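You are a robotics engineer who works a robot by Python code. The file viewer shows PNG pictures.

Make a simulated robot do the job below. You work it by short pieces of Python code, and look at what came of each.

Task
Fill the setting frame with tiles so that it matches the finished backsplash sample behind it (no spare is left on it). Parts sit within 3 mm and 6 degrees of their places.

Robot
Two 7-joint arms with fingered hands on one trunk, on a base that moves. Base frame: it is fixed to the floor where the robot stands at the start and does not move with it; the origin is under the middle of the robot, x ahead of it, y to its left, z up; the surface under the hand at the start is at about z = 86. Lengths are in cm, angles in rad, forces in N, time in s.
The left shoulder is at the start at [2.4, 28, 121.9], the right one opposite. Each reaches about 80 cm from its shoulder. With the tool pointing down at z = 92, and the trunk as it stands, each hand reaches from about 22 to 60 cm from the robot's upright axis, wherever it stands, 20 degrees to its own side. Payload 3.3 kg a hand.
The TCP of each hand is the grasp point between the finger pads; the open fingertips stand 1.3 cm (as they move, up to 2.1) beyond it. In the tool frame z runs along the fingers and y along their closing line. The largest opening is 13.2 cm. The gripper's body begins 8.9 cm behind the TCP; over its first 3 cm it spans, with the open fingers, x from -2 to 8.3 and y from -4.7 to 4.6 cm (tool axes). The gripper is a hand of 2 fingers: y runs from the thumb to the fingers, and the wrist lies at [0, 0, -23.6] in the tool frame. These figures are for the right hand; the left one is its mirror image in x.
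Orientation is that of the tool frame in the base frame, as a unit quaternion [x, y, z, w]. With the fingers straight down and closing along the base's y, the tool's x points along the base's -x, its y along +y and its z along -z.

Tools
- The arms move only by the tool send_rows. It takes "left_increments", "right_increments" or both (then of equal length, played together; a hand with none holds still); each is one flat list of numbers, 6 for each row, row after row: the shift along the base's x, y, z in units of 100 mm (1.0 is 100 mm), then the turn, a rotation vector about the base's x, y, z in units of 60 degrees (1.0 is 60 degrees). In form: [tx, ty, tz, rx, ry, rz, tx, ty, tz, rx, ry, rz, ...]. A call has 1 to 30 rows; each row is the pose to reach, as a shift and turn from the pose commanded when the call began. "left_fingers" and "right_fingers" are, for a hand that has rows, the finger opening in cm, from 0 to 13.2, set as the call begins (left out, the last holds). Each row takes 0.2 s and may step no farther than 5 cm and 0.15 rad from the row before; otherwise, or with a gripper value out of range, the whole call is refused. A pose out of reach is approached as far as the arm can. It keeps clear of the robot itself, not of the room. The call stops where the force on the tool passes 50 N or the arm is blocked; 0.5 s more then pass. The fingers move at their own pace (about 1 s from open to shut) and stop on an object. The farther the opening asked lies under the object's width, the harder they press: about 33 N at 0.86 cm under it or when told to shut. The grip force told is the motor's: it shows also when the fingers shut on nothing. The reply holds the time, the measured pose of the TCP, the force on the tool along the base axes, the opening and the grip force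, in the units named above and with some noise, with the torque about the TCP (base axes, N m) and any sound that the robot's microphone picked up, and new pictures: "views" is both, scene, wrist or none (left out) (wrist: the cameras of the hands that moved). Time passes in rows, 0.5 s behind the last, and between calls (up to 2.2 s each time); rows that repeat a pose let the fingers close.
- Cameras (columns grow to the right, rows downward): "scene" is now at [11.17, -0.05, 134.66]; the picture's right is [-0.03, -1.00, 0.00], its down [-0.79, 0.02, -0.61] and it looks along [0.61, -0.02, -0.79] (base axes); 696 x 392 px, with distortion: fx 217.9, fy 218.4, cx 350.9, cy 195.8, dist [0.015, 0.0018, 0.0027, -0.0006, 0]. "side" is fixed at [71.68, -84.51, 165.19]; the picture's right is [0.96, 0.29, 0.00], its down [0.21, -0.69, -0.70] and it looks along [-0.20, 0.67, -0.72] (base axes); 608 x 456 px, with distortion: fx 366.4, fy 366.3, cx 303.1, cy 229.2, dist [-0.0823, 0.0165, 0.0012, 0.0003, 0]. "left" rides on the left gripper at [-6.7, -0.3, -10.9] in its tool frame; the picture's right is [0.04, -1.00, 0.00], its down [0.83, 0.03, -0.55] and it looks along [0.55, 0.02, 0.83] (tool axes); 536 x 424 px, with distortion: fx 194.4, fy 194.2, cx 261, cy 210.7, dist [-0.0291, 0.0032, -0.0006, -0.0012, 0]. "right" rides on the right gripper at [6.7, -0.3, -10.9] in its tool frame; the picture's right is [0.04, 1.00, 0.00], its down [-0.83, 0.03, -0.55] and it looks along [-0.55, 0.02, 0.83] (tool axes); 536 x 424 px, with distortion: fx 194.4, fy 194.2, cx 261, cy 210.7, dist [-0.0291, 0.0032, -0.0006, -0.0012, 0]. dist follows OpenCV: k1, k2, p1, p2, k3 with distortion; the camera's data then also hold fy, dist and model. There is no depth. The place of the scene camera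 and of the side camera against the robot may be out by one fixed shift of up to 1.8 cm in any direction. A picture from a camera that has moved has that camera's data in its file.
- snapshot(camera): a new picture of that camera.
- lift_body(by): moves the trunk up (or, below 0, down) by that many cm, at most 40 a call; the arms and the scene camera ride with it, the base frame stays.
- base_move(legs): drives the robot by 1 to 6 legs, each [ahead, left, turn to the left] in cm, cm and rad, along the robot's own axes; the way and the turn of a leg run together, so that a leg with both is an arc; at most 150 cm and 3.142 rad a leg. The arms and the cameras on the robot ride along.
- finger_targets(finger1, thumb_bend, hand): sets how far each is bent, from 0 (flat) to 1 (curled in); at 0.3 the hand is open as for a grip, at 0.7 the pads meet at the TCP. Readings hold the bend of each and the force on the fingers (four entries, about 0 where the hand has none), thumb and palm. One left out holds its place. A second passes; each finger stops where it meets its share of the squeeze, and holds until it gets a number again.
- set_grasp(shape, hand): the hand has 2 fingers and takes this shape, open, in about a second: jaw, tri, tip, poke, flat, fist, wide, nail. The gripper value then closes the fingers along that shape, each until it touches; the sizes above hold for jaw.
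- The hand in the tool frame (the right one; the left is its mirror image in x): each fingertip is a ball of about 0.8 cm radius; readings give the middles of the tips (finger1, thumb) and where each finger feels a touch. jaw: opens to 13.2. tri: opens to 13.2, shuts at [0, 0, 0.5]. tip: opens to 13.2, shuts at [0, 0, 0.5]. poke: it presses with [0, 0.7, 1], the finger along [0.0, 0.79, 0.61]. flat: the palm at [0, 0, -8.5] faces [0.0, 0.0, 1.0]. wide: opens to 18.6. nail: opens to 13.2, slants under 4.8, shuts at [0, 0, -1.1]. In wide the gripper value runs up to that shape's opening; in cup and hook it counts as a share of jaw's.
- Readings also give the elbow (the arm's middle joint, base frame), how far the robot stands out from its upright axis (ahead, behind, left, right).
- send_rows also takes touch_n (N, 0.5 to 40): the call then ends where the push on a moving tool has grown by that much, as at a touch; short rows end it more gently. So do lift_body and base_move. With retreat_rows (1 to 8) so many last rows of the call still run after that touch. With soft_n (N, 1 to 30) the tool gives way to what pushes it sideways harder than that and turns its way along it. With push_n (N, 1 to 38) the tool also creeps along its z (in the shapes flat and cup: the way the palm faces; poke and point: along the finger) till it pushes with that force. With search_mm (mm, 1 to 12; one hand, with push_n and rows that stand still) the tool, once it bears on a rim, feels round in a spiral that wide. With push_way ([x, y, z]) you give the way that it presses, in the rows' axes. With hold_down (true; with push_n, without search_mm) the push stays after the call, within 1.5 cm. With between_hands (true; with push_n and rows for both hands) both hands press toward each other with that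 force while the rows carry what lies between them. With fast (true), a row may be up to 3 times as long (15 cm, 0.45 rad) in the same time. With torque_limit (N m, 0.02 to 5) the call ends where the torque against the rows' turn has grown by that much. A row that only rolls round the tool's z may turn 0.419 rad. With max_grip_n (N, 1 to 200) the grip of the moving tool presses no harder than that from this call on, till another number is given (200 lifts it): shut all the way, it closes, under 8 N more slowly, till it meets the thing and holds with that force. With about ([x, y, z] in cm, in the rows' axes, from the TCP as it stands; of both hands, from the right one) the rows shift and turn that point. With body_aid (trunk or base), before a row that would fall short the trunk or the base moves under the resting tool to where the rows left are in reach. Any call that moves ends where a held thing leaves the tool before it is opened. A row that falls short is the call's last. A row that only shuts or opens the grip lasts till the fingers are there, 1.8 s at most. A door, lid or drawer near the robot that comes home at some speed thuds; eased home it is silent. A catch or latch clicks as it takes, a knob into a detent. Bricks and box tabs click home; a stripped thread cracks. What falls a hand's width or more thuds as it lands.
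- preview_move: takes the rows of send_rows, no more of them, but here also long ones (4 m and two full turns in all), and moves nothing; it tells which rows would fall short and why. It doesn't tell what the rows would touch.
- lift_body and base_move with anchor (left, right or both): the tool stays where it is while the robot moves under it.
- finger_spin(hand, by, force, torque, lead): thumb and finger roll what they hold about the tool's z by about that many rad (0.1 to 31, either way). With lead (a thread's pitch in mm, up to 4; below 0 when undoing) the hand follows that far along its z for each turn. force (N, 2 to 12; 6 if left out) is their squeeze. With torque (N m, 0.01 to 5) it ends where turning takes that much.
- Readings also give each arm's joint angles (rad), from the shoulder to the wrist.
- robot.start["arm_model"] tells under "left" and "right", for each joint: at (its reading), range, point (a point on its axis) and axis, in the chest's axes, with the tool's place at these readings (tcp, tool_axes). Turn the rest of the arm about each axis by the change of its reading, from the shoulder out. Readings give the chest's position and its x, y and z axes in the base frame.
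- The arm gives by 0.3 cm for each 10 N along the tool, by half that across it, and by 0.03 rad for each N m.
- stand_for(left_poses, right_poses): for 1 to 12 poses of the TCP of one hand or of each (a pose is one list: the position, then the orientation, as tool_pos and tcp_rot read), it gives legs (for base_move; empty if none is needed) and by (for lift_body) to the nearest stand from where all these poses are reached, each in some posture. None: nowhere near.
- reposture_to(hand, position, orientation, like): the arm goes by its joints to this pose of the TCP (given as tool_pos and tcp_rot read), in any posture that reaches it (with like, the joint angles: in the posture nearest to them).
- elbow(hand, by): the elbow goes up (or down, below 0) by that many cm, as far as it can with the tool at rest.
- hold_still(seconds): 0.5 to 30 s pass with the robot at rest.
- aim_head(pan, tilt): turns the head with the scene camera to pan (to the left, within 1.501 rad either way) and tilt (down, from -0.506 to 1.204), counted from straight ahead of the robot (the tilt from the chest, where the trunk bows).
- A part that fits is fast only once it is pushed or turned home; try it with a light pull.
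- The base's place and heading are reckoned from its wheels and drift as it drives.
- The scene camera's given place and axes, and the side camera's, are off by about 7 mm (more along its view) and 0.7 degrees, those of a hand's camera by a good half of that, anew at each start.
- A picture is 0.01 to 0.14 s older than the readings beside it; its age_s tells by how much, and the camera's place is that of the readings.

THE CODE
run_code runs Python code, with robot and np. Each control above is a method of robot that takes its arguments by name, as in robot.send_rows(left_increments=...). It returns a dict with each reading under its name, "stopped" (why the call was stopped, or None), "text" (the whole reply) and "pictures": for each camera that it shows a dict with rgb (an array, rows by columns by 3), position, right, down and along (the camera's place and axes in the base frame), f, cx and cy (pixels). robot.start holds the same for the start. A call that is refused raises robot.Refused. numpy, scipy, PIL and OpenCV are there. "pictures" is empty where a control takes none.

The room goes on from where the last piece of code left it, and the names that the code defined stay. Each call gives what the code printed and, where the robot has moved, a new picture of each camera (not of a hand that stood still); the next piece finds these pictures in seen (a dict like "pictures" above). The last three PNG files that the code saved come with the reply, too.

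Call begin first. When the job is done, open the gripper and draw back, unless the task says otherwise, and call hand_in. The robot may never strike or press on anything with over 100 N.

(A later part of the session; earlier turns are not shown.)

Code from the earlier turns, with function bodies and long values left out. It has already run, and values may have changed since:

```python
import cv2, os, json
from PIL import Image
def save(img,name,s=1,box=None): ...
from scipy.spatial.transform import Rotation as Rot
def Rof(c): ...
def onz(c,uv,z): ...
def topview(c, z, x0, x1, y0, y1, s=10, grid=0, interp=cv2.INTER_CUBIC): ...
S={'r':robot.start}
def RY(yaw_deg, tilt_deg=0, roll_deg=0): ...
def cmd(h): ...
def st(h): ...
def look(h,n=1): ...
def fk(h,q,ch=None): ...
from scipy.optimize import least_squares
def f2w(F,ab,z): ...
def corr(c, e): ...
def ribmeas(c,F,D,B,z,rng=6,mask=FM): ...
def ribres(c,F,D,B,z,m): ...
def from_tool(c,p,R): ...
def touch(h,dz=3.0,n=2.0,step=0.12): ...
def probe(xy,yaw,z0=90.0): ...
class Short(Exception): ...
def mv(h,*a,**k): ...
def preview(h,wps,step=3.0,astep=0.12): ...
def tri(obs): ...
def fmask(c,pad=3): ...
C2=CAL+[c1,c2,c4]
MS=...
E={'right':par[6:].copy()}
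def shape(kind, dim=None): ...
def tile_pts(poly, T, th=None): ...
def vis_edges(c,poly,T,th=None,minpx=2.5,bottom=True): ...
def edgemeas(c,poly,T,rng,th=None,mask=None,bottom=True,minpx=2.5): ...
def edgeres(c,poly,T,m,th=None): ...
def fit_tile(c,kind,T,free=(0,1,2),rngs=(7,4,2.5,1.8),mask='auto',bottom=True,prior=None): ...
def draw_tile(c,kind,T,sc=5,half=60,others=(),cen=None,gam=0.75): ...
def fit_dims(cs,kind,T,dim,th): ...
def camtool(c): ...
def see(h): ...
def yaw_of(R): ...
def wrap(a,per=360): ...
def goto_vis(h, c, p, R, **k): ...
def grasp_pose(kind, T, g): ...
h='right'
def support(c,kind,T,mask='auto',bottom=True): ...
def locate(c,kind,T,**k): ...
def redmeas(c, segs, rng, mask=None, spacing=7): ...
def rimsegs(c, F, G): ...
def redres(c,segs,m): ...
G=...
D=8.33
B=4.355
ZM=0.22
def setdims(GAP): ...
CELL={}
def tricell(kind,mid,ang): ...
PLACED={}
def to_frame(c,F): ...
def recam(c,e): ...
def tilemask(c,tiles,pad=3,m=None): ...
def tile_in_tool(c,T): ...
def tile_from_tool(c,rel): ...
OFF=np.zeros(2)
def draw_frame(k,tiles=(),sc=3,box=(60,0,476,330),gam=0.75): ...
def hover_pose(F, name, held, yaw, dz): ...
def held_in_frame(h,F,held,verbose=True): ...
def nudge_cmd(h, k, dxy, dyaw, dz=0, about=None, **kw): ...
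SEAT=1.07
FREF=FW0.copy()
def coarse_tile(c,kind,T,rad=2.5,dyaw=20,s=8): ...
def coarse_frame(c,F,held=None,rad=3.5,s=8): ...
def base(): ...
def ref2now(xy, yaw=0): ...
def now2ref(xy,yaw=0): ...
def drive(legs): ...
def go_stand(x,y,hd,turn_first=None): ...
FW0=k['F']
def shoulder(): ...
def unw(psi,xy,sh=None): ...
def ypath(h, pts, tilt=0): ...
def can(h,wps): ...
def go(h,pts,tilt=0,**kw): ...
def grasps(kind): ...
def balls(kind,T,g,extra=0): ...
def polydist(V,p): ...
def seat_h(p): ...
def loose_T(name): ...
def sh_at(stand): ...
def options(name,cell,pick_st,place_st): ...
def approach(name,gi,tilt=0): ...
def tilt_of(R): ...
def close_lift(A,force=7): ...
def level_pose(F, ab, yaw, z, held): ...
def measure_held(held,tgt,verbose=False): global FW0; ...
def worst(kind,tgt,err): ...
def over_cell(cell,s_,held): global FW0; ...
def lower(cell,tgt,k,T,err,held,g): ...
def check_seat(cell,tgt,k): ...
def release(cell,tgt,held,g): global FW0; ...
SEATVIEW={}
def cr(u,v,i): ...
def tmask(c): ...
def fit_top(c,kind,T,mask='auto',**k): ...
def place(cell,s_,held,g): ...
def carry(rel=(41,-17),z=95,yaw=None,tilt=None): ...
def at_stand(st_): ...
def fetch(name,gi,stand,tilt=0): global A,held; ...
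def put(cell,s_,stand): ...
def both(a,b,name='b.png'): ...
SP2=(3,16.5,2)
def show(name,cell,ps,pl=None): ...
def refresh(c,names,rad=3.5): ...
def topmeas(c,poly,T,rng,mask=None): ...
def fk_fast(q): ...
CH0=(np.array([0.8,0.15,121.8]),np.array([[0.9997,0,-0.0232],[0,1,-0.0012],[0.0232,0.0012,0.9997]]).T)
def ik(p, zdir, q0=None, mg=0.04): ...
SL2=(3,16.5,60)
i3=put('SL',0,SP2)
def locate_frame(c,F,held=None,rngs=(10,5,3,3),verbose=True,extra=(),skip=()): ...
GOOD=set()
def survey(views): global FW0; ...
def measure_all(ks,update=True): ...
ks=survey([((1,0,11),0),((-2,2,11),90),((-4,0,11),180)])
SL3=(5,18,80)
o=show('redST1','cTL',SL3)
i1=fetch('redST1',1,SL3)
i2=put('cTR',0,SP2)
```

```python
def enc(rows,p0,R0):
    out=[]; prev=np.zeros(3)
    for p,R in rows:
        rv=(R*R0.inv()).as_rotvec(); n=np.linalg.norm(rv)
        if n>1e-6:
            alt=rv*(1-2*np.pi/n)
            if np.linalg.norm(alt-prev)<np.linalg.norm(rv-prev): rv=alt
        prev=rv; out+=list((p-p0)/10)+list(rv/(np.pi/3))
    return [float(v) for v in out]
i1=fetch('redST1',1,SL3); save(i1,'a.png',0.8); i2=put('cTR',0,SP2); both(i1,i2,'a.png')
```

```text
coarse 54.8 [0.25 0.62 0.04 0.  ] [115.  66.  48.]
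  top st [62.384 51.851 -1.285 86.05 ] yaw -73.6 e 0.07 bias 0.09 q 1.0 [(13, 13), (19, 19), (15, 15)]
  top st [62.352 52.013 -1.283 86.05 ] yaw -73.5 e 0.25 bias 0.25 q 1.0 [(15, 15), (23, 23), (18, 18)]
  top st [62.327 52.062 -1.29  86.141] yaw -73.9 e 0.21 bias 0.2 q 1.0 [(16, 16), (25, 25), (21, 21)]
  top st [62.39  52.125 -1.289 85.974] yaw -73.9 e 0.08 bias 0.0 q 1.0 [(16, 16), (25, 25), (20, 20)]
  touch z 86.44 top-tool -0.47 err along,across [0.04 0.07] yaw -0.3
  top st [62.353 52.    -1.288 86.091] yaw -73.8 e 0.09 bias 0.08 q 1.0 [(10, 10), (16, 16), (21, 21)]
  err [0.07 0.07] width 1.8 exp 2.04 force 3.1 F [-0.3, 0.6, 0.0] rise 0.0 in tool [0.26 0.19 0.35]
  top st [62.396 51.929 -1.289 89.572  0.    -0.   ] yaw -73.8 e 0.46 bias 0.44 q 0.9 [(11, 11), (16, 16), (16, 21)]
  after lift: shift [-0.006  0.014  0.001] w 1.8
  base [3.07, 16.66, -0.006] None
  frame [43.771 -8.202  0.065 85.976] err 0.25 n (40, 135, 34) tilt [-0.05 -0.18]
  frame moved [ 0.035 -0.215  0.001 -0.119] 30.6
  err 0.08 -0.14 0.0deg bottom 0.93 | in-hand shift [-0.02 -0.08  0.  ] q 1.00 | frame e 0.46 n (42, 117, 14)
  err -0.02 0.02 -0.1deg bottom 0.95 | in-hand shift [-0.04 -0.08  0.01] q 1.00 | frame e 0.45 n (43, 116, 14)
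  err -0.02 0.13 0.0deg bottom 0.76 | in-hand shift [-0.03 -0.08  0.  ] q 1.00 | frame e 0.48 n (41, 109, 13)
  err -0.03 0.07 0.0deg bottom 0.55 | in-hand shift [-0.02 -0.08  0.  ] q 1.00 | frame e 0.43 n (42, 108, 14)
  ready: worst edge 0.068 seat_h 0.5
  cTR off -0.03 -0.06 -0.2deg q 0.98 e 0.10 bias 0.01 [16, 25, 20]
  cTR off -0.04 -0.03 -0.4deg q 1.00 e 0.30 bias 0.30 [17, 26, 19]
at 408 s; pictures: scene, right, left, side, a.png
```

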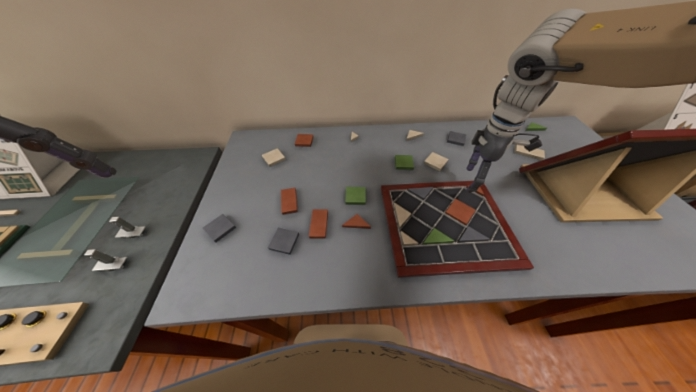

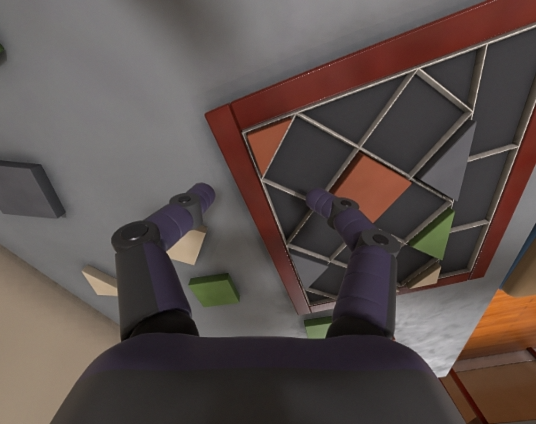

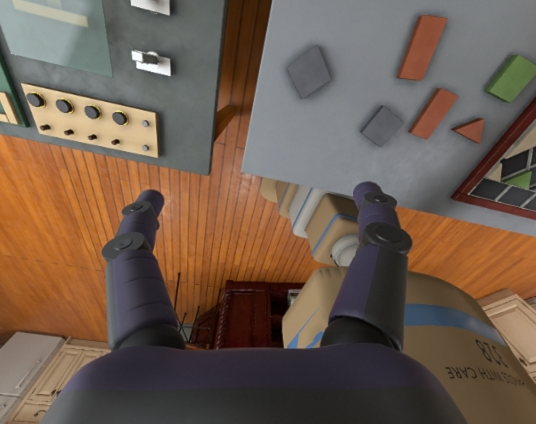

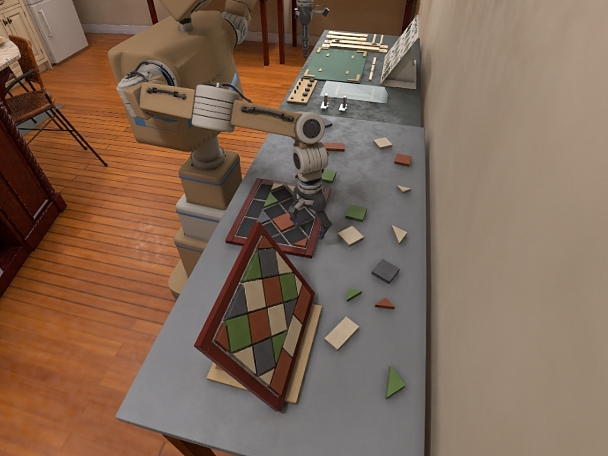

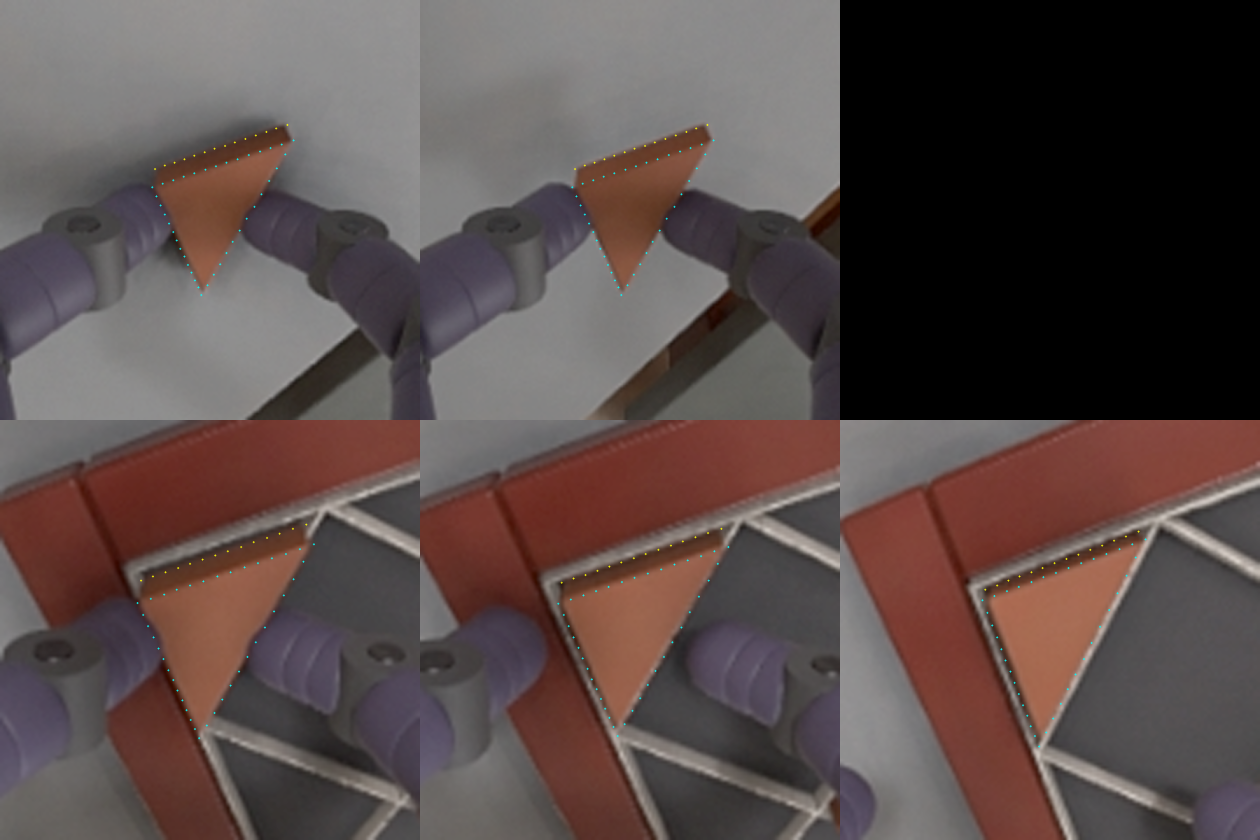

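```python
def rimsegs2(c,F,G):
    # G: B,wout,win,dztop,dzbot,dzin,rho,rho_in, 4 outer offsets, 4 inner offsets
    B_,wo,wi,zt,zb,zi,rho,rhi=G[:8]; segs=[]
    for w,inner in((wo,0),(wi,1)):
        cs=np.array([(D+w,1.5*D+w),(-D-B_-w,1.5*D+w),(-D-B_-w,-1.5*D-w),(D+w,-1.5*D-w)])
        for k in range(4):
            A_,Bb=f2w(F,cs[[k,(k+1)%4]],F[3]); t=(Bb-A_)/np.linalg.norm(Bb-A_); inw=np.array([-t[1],t[0],0]); up=np.array([0,0,1.])
            a=np.arctan2((c['position']-A_)@inw,c['position'][2]-F[3])
            if inner: o=up*zi-inw*G[12+k]-inw*rhi*abs(np.tan(a)).clip(0,2)*(a<0); segs.append((A_+o,Bb+o,-inw))
            else:
                n=-inw*np.cos(a)+up*np.sin(a); o=inw*rho+up*((zt-rho) if a>0 else (zb+rho))+rho*n-inw*G[8+k]; segs.append((A_+o,Bb+o,inw))
    return segs
Fr=np.array([0,0,0,ZM]); VV=[]
for c,m in zip(C2,MS):
    k=corr(c,E['right']); k['tp'],k['tR']=camtool(c); k=to_frame(k,FREF); e=np.zeros(6)
    for rng in (8,5):
        m=ribmeas(corr(k,e),Fr[:3],D,B,ZM,rng,fmask(c,8)); e=least_squares(lambda e:ribres(corr(k,e),Fr[:3],D,B,ZM,m),e,loss='soft_l1',f_scale=.5).x
    VV.append(corr(k,e))
G2=np.r_[G,0.1,0,np.zeros(8)]; G2[0]=B
for rng in (3,2):
    RM=[redmeas(c,rimsegs2(c,Fr,G2),rng,fmask(c,6)) for c in VV]
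    fun=lambda g:np.concatenate([redres(c,rimsegs2(c,Fr,g),m) for c,m in zip(VV,RM)]+[g[8:]*3,[(g[0]-B)*100,(g[6]-.1)*3]])
    s=least_squares(fun,G2,loss='cauchy',f_scale=0.5); G2=s.x; print(G2.round(3),np.median(np.abs(s.fun)))
for k in range(8):
    print(k,[round(float(np.median(redres(c,rimsegs2(c,Fr,G2),m)[m[:,0]==k])),1) if (m[:,0]==k).sum()>3 else None for c,m in zip(VV,RM)])
```

```text
[ 4.355  2.171  0.071  0.088 -0.973  0.236  0.066  0.257 -0.09  -0.008  0.06   0.024 -0.031  0.063  0.04   0.058] 0.26537303167436266
[ 4.355  2.171  0.073  0.088 -0.972  0.235  0.066  0.261 -0.09  -0.008  0.061  0.025 -0.032  0.062  0.039  0.057] 0.2597618273751676
0 [-0.1, 0.0, 0.2, -0.2, -0.2, -0.2, -0.3, -0.3, -0.1, None, 0.4, 1.5, None]
1 [-0.2, 0.0, None, -0.7, -0.2, 0.5, 0.4, 0.4, 0.3, 0.1, 0.4, 0.0, -0.1]
2 [0.3, 0.6, 0.0, 0.3, None, 0.0, -0.3, -0.2, 0.0, 0.2, -0.6, 1.6, None]
3 [0.2, -0.2, -0.1, 0.0, -0.3, 0.0, 0.3, None, 0.1, 0.0, -0.3, None, -0.8]
4 [0.5, -0.2, -0.4, 0.4, 0.2, 0.0, 0.2, 0.5, -0.4, None, -1.5, -1.9, 0.5]
5 [0.1, 0.3, None, 0.1, -0.2, -0.3, -0.2, -0.1, -0.7, -0.4, 0.2, -0.3, -0.5]
6 [0.1, -0.4, 0.2, -0.1, None, -0.1, -0.2, -0.2, 0.3, 0.3, 0.3, -1.3, None]
7 [0.5, 0.4, 0.3, 0.2, 0.1, -0.2, -0.3, -0.1, 0.3, -0.1, 0.2, 0.2, 0.2]
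at 408 s; pictures: none, as the robot has not moved
```

```python
rimsegs=rimsegs2; G=G2
PLACED['cTR']=check_seat('cTR',CELL['cTR'][1],SEATVIEW['cTR'][1])[0]
SF1=(8,16,48)
o=show('creamST1','cBR',SF1)
i1=fetch('creamST1',2,SF1,-10); st(h); save(i1,'a.png',0.8); i2=put('cBR',0,SP2); both(i1,i2,'a.png')
```

```text
cTR off -0.04 -0.03 -0.4deg q 1.00 e 0.30 bias 0.30 [17, 26, 19]
creamST1 cBR [(4.32, 2.0, 0.0, -23.0, -42.0, -64.0, -49.0, 0.29, 11.1), (5.44, 1.0, 0.0, 22.0, 4.0, -19.0, -4.0, 0.5, 11.1), (28.41, 3.0, 0.0, 157.0, 138.0, 116.0, 131.0, 0.29, 11.1), (31.56, 0.0, 0.0, -158.0, 184.0, 161.0, 176.0, 0.5, 11.1)]
  base [7.79, 16.09, 0.844] None
  coarse 36.2 [-0.12 -0.25 -0.09  0.  ] [150. 132. 110.]
  top st [76.581 14.81  -1.637 86.05 ] yaw -93.8 e 0.36 bias -0.35 q 1.0 [(14, 14), (19, 19), (14, 14)]
  top st [76.694 14.82  -1.623 86.05 ] yaw -93.0 e 0.11 bias -0.04 q 0.83 [(16, 16), (12, 21), (16, 16)]
  top st [76.585 14.767 -1.629 86.285] yaw -93.3 e 0.33 bias 0.31 q 1.0 [(17, 17), (22, 22), (17, 17)]
  top st [76.776 14.687 -1.63  86.025] yaw -93.4 e 0.07 bias 0.0 q 1.0 [(17, 17), (21, 21), (16, 16)]
  touch z 86.58 top-tool -0.55 err along,across [-0.01  0.02] yaw -0.1
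  top st [76.654 14.658 -1.637 86.235] yaw -93.8 e 0.3 bias 0.28 q 1.0 [(17, 17), (13, 13), (9, 9)]
  err [0.03 0.03] width 1.57 exp 2.04 force 2.8 F [0.5, -0.6, 0.7] rise -0.01 in tool [-0.4   0.13  0.41]
  top st [76.786 14.719 -1.645 89.593  0.002  0.001] yaw -94.2 e 0.27 bias 0.15 q 0.9 [(16, 17), (9, 12), (10, 10)]
  after lift: shift [-0.     0.003 -0.007] w 1.57
right t 429.7 p [76.4  14.85 89.99] ypr [-26.   -8.9  -4.2] F [0.1, -0.2, -0.4] w 1.57 gf 3.1 q [1.827, 0.855, -2.121, 1.196, -1.285, 0.103, 1.627]
  base [3.06, 16.82, 0.036] None
  frame [43.367 -8.319  0.057 86.045] err 0.15 n (38, 67, 71) tilt [-0.02  0.05]
  frame moved [-0.289 -0.191 -0.007 -0.084] 9.7
  err -0.13 0.04 0.1deg bottom 1.50 | in-hand shift [ 0.04 -0.09  0.  ] q 1.00 | frame e 0.20 n (26, 64, 61)
  err 0.00 -0.09 0.1deg bottom 0.45 | in-hand shift [ 0.06 -0.11  0.  ] q 1.00 | frame e 0.22 n (20, 63, 61)
  ready: worst edge 0.066 seat_h 0.29
  cBR off 0.01 -0.03 -0.7deg q 1.00 e 0.14 bias 0.13 [16, 21, 16]
  cBR off 0.01 -0.00 -0.6deg q 1.00 e 0.04 bias -0.03 [17, 25, 19]
at 448 s; pictures: scene, right, left, side, a.png
```

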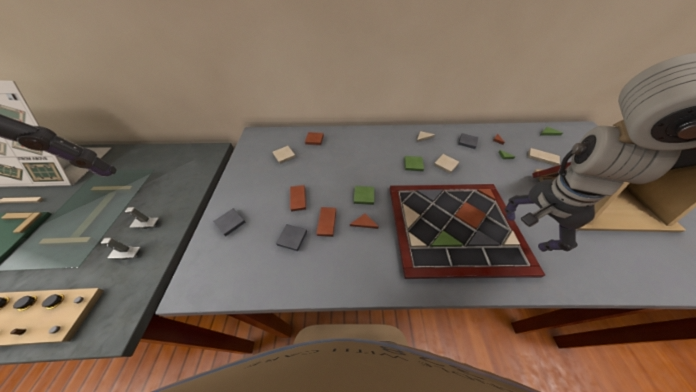

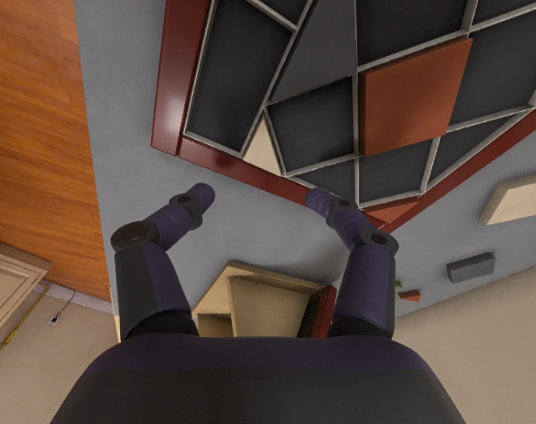

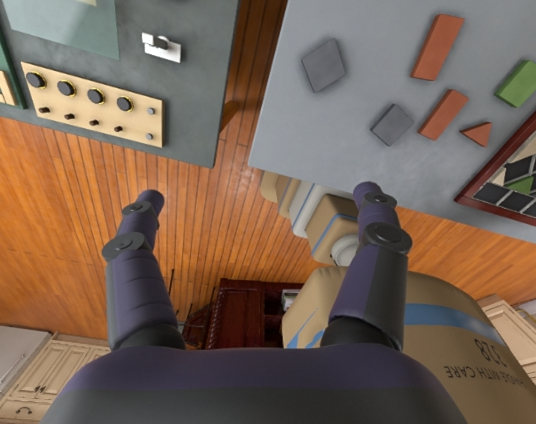

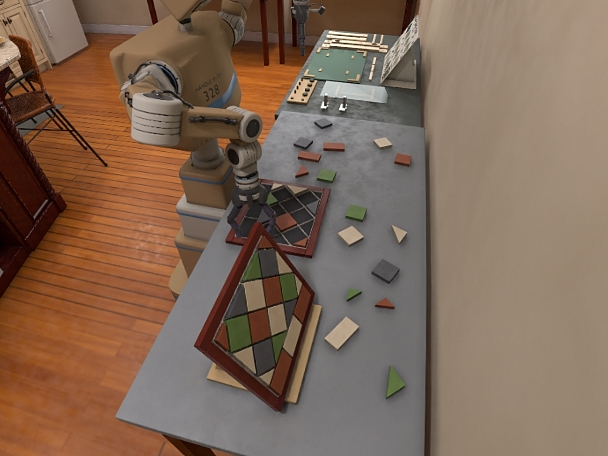

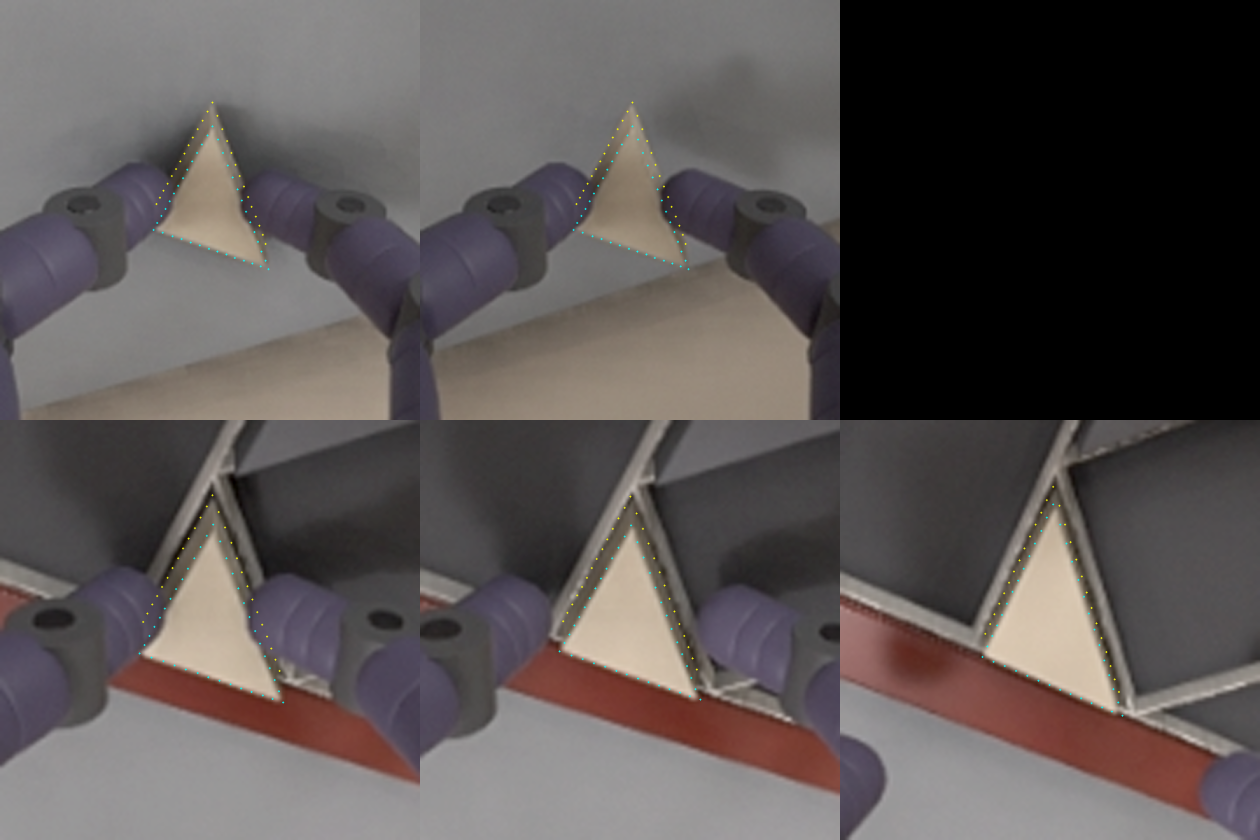

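```python
GOOD.update(['cBR','cTR'])
EAS=np.array([[59.3,-33.7,86.8],[46,-34,110.3],[47.7,-63.5,110.3],[61,-63,86.8]])
def easel_dist(X):
    o=EAS[0]; a=EAS[1]-o; b=EAS[3]-o; X=np.atleast_2d(X)
    X=np.array([np.r_[now2ref(x[:2])[0],x[2]] for x in X])
    u=np.clip((X-o)@a/(a@a),0,1); v=np.clip((X-o)@b/(b@b),0,1)
    return np.linalg.norm(X-o-u[:,None]*a-v[:,None]*b,axis=1)
def arm_clear(pts,tcp):
    seg=lambda a,b:easel_dist(a+np.linspace(0,1,12)[:,None]*(b-a)).min().round(1)
    return dict(upper=seg(pts[1],pts[3]),fore=seg(pts[3],pts[5]),hand=seg(pts[5],tcp))
def clear_now():
    p,R,pts,_=fk('right',S['r']['right_joint angles']); return arm_clear(pts,p)
def plan(stand,p,yaw,tilt,dz=0):
    xy,hd=ref2now(stand[:2],np.radians(stand[2])); Rb=Rot.from_euler('z',hd); o=np.r_[xy,dz]
    q=np.array([2.0,0.3,-2.1,1.5,-1.2,0.4,1.0]); pr=Rb.inv().apply(np.array(p)-o); zd=Rb.inv().apply(RY(yaw,tilt).apply([0,0,1])); p0=np.array([41,-17,95.])
    for t in np.linspace(0.1,1,10): q,ok=ik(p0+(pr-p0)*t,zd,q)
    t,R,pts,_=fk_fast(q); W=lambda x:Rb.apply(x@CH0[1].T+CH0[0])+o
    return ok,q.round(2),arm_clear(W(pts),W(t)),W(pts)[3].round(1)
SF2=(10,0,45)
print(plan(SF2,[77.6,-6.3,92],-44,-10)); print(plan(SF2,[77.6,-6.3,86.4],-44,-10))
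carry(tilt=0); go_stand(*SF2)
cl=look('left'); c=see(h)
save(np.hstack([cl['rgb'][0:260,300:536]]),'a.png',4)
```

```text
(True, array([ 1.96,  0.76, -2.39,  1.19, -1.2 ,  0.29,  1.  ]), {'upper': np.float64(22.0), 'fore': np.float64(28.9), 'hand': np.float64(33.9)}, array([ 59.6, -16.3, 128. ]))
(True, array([ 1.81,  0.75, -2.39,  1.14, -1.08,  0.25,  1.  ]), {'upper': np.float64(21.5), 'fore': np.float64(27.8), 'hand': np.float64(33.5)}, array([ 60.1, -15.4, 124.7]))
  base [9.74, -0.19, 0.776] None
at 455 s; pictures: scene, right, left, side, a.png
```

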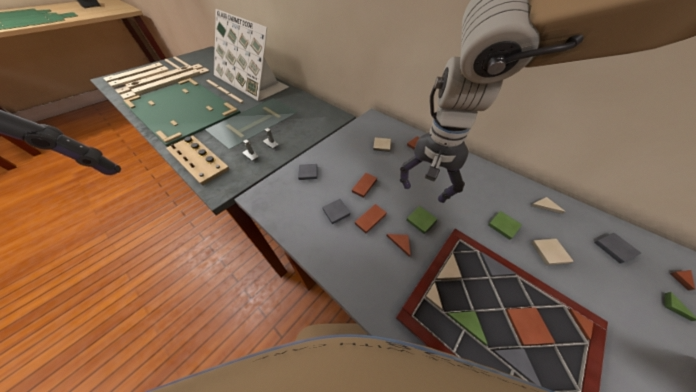

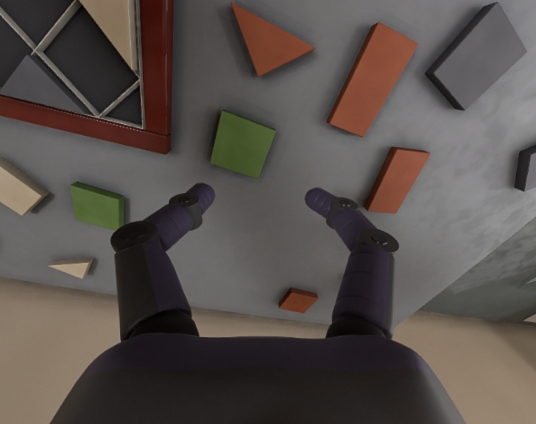

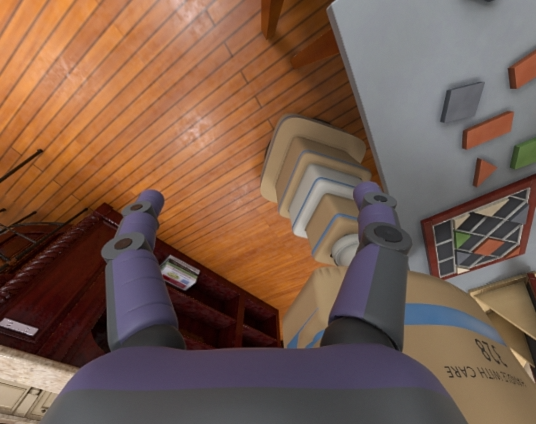

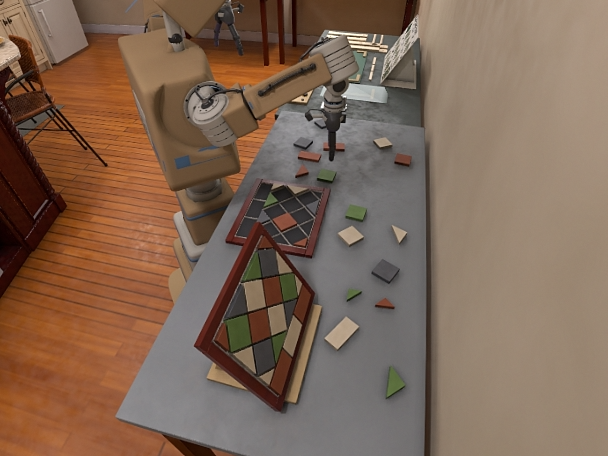

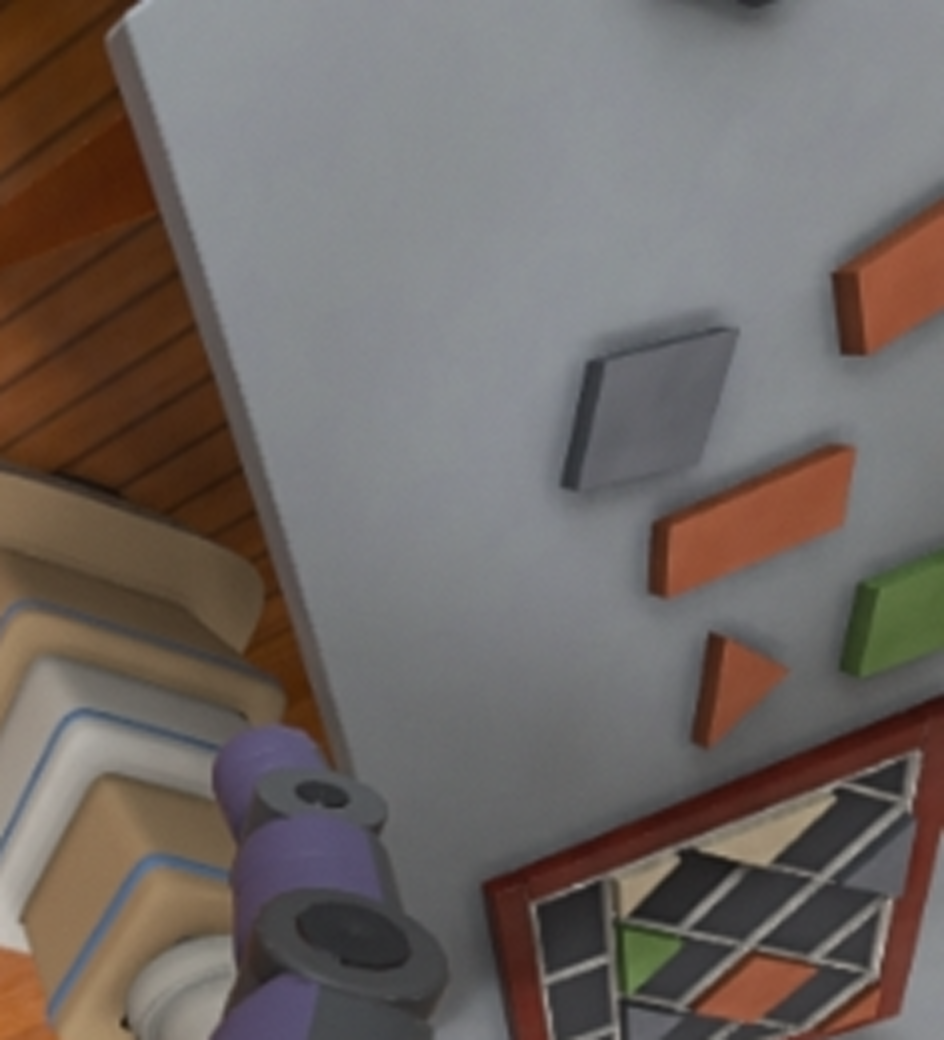

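```python
import glob
fs=sorted(glob.glob('pics/*_right.json'),key=lambda f:int(os.path.basename(f).split('_')[0]))
print(open(fs[-1]).read()[:600])
for f in fs:
    j=json.load(open(f))
    if 'position' in j and j['position'][1]>60: print(f,j['position']); jj=j; ff=f
im=np.array(Image.open(ff.replace('.json','.png')).convert('RGB'))
save((255*(im/255.)**0.6).astype(np.uint8),'a.png',6,(320,60,536,220))
```

```text
{"position": [44.34, 14.51, 105.77], "right": [-0.3045, 0.9525, -0.0049], "down": [0.792, 0.2561, 0.5541], "along": [0.5291, 0.1648, -0.8325], "f": 194.4, "cx": 261.0, "cy": 210.7, "fy": 194.2, "dist": [-0.0291, 0.0032, -0.0006, -0.0012, 0], "model": "radial", "age_s": 0.038}
pics/395_right.json [26.42, 62.62, 105.92]
at 455 s; pictures: a.png
```

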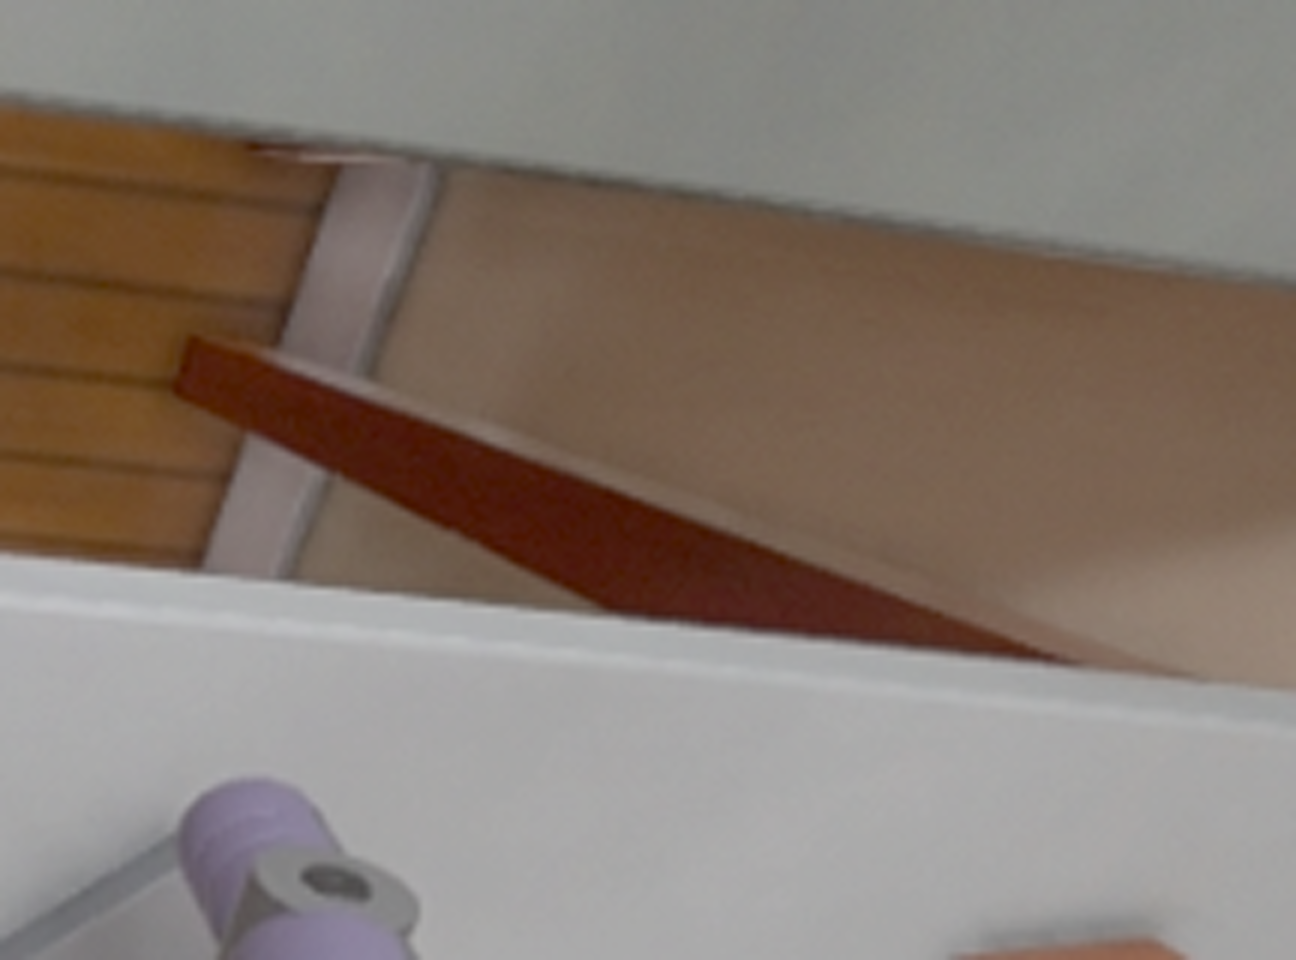

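```python
jj={k:(np.array(v) if isinstance(v,list) else v) for k,v in jj.items()}; kk=corr(jj,E['right'])
W=onz(kk,np.array([[333,178],[282,345],[203,565]])/6+[320,60]-0.4,0); print(W.round(1)); wall0=np.mean(W[:,0]+0.066*W[:,1]); print('baseboard at y=0:',wall0)
if wall0>82.5:
    i1=fetch('creamBT2',0,SF2,-10); st(h); print(clear_now()); save(i1,'a.png',0.8)
```

```text
[[81.2 69.8  0. ]
 [82.6 57.6  0. ]
 [83.8 38.7  0. ]]
baseboard at y=0: 86.21536823895114
  coarse 31.0 [0.25 0.   0.04 0.  ] [161. 143. 120.]
  top bt [77.421 -6.907  0.425 86.05 ] yaw 24.4 e 0.3 bias -0.27 q 1.0 [(22, 22), (26, 26), (20, 20)]
  top bt [77.277 -6.923  0.432 86.05 ] yaw 24.8 e 0.13 bias -0.17 q 0.84 [(13, 25), (26, 26), (24, 24)]
  top bt [77.317 -6.996  0.429 86.236] yaw 24.6 e 0.29 bias 0.18 q 0.94 [(21, 26), (26, 26), (25, 25)]
  top bt [77.405 -7.066  0.432 86.093] yaw 24.7 e 0.06 bias -0.05 q 0.95 [(21, 25), (26, 26), (25, 25)]
  touch z 86.53 top-tool -0.44 err along,across [ 0.02 -0.1 ] yaw -0.2
  top bt [77.455 -7.003  0.431 86.186] yaw 24.7 e 0.15 bias 0.06 q 0.93 [(12, 15), (19, 20), (25, 25)]
  err [ 0.06 -0.1 ] width 2.7 exp 3.1 force 3.1 F [0.8, -0.1, 2.0] rise -0.04 in tool [-0.43 -0.26  0.39]
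  top bt [77.544 -6.827  0.429 89.591  0.001  0.002] yaw 24.6 e 0.15 bias -0.06 q 0.72 [(1, 15), (17, 20), (25, 25)]
  after lift: shift [-0.018  0.078 -0.001] w 2.64
right t 468.1 p [77.45 -6.24 89.9 ] ypr [-43.2  -7.3  -6.8] F [-0.1, 0.7, -1.4] w 2.64 gf 3.0 q [1.885, 0.813, -2.234, 1.203, -1.272, 0.18, 1.894]
{'upper': np.float64(20.6), 'fore': np.float64(27.1), 'hand': np.float64(33.4)}
at 468 s; pictures: scene, right, side, a.png
```

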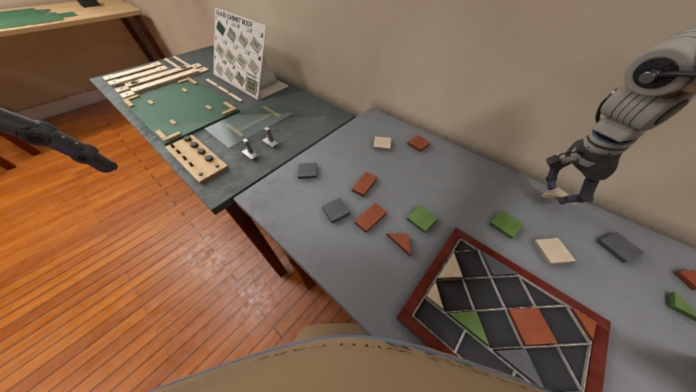

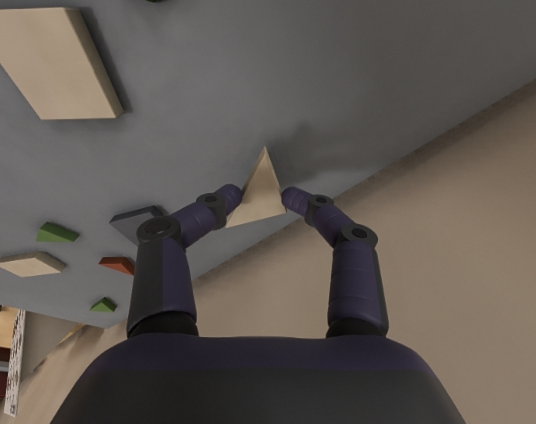

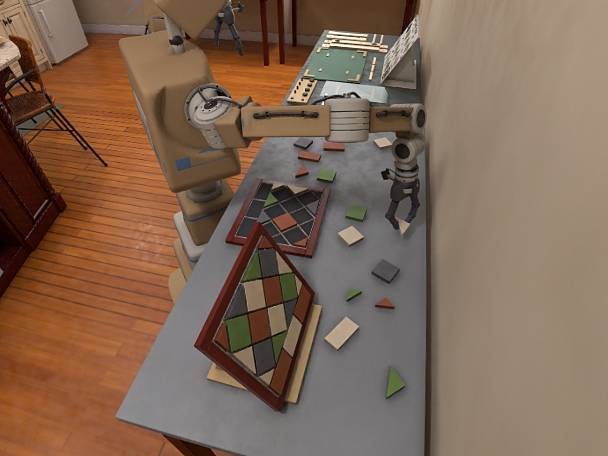

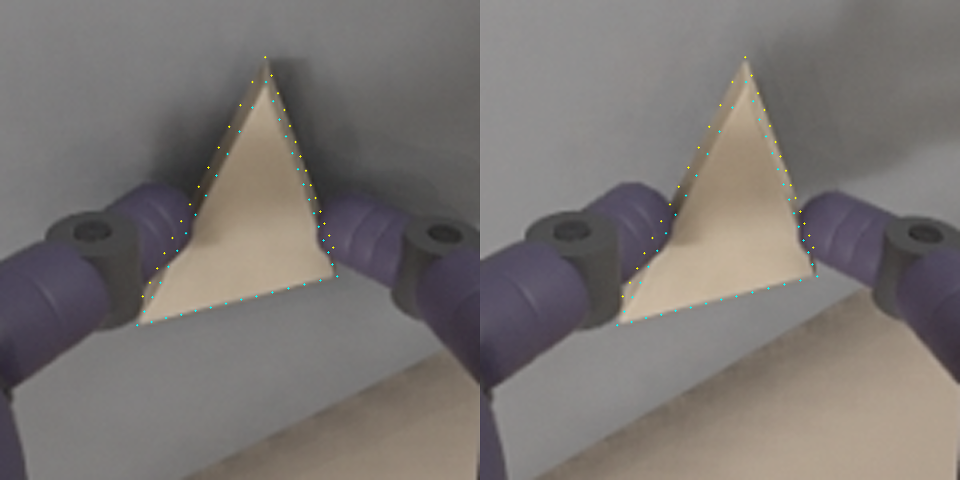

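```python
i2=put('SR',0,SP2); save(i2,'a.png',0.8)
for stand,p,yw,tl,dz in [((12,-12,38),[76.8,-31,92],-3,-10,0),((12,-12,38),[76.8,-31,92],-3,-10,5),((12,-12,38),[76.8,-31,86.4],-3,-10,5),((12,-8,30),[76.8,-31,92],-3,-15,0),((12,-8,30),[76.8,-31,86.4],-3,-15,5),
    ((12,-20,30),[68.3,-42.3,92],-27,0,5),((12,-20,30),[68.3,-42.3,86.4],-27,0,5),((12,-20,30),[68.3,-42.3,86.4],-27,0,8),((12,-12,15),[68.3,-42.3,86.4],-27,-10,5),
    ((15,-33,45),[81.3,-50,92],-67,0,5),((15,-33,45),[81.3,-50,86.4],-67,0,5),((15,-33,45),[81.3,-50,86.4],-67,0,8),((15,-38,50),[81.3,-50,86.4],-67,0,8)]:
    print(stand,p,tl,dz,plan(stand,p,yw,tl,dz))
```

```text
base [3.13, 16.37, 0.014] None
  frame [43.553 -8.56   0.054 86.17 ] err 0.24 n (25, 85, 81) tilt [-0.02 -0.07]
  frame moved [ 0.141 -0.146 -0.004  0.057] 15.8
  err 0.01 -0.16 -0.1deg bottom 1.65 | in-hand shift [ 0.06 -0.03 -0.01] q 0.71 | frame e 0.15 n (29, 70, 72)
  touch [0.1, -0.7, 0.6] stopped in row 12 (right hand): the force on the tool changed by as mu
  err -0.00 -0.07 -0.1deg bottom 0.57 | in-hand shift [ 0.06 -0.03 -0.01] q 0.73 | frame e 0.13 n (30, 58, 63)
  ready: worst edge 0.06 seat_h 0.5
  SR off 0.08 0.04 0.7deg q 1.00 e 0.09 bias 0.06 [25, 26, 24]
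  SR off 0.03 0.01 0.3deg q 0.92 e 0.20 bias -0.31 [26, 26, 25]
(12, -12, 38) [76.8, -31, 92] -10 0 (True, array([ 2.09,  1.09, -2.36,  1.48, -1.16,  0.1 ,  1.  ]), {'upper': np.float64(14.4), 'fore': np.float64(20.5), 'hand': np.float64(19.2)}, array([ 57. , -43.7, 127.4]))
(12, -12, 38) [76.8, -31, 92] -10 5 (True, array([ 1.94,  1.07, -2.36,  1.45, -1.02,  0.07,  1.  ]), {'upper': np.float64(18.3), 'fore': np.float64(22.7), 'hand': np.float64(19.2)}, array([ 57.7, -42.9, 130.2]))
(12, -12, 38) [76.8, -31, 86.4] -10 5 (True, array([ 1.75,  1.03, -2.36,  1.36, -0.86,  0.05,  1.  ]), {'upper': np.float64(16.9), 'fore': np.float64(20.8), 'hand': np.float64(18.1)}, array([ 58.4, -41.4, 127.5]))
(12, -8, 30) [76.8, -31, 92] -15 0 (True, array([ 2.02,  0.97, -2.33,  1.44, -1.06,  0.07,  1.  ]), {'upper': np.float64(15.1), 'fore': np.float64(18.8), 'hand': np.float64(19.2)}, array([ 53.8, -42.5, 127.6]))
(12, -8, 30) [76.8, -31, 86.4] -15 5 (True, array([ 1.7 ,  0.9 , -2.33,  1.3 , -0.79,  0.01,  1.  ]), {'upper': np.float64(16.6), 'fore': np.float64(18.3), 'hand': np.float64(17.8)}, array([ 55.2, -40.3, 127. ]))
(12, -20, 30) [68.3, -42.3, 92] 0 5 (True, array([ 1.91,  0.97, -2.31,  1.51, -1.11,  0.2 ,  1.  ]), {'upper': np.float64(19.1), 'fore': np.float64(19.9), 'hand': np.float64(10.7)}, array([ 54. , -54.4, 130.7]))
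(12, -20, 30) [68.3, -42.3, 86.4] 0 5 (True, array([ 1.73,  0.93, -2.31,  1.42, -0.96,  0.17,  1.  ]), {'upper': np.float64(17.1), 'fore': np.float64(17.6), 'hand': np.float64(9.3)}, array([ 54.8, -53.1, 127.7]))
(12, -20, 30) [68.3, -42.3, 86.4] 0 8 (True, array([ 1.64,  0.9 , -2.31,  1.36, -0.89,  0.17,  1.  ]), {'upper': np.float64(18.9), 'fore': np.float64(18.2), 'hand': np.float64(9.3)}, array([ 55.1, -52.2, 128.9]))
(12, -12, 15) [68.3, -42.3, 86.4] -10 5 (True, array([ 1.68,  0.66, -2.3 ,  1.24, -0.9 ,  0.1 ,  1.  ]), {'upper': np.float64(16.7), 'fore': np.float64(13.4), 'hand': np.float64(9.2)}, array([ 48.4, -48.1, 127. ]))
(15, -33, 45) [81.3, -50, 92] 0 5 (True, array([ 1.9 ,  1.09, -2.37,  1.17, -1.13,  0.33,  1.  ]), {'upper': np.float64(17.5), 'fore': np.float64(25.9), 'hand': np.float64(22.6)}, array([ 63.8, -58.6, 129.5]))
(15, -33, 45) [81.3, -50, 86.4] 0 5 (True, array([ 1.7 ,  1.05, -2.36,  1.09, -0.95,  0.35,  1.  ]), {'upper': np.float64(16.4), 'fore': np.float64(24.2), 'hand': np.float64(22.0)}, array([ 64.3, -57.1, 126.5]))
(15, -33, 45) [81.3, -50, 86.4] 0 8 (True, array([ 1.58,  1.01, -2.35,  1.02, -0.86,  0.37,  1.  ]), {'upper': np.float64(18.7), 'fore': np.float64(25.1), 'hand': np.float64(22.0)}, array([ 64.4, -56.1, 127.7]))
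(15, -38, 50) [81.3, -50, 86.4] 0 8 (True, array([ 1.61,  1.07, -2.36,  1.13, -0.86,  0.31,  1.  ]), {'upper': np.float64(19.0), 'fore': np.float64(26.6), 'hand': np.float64(22.0)}, array([ 66. , -58.3, 128.2]))
at 488 s; pictures: scene, right, left, side, a.png
```

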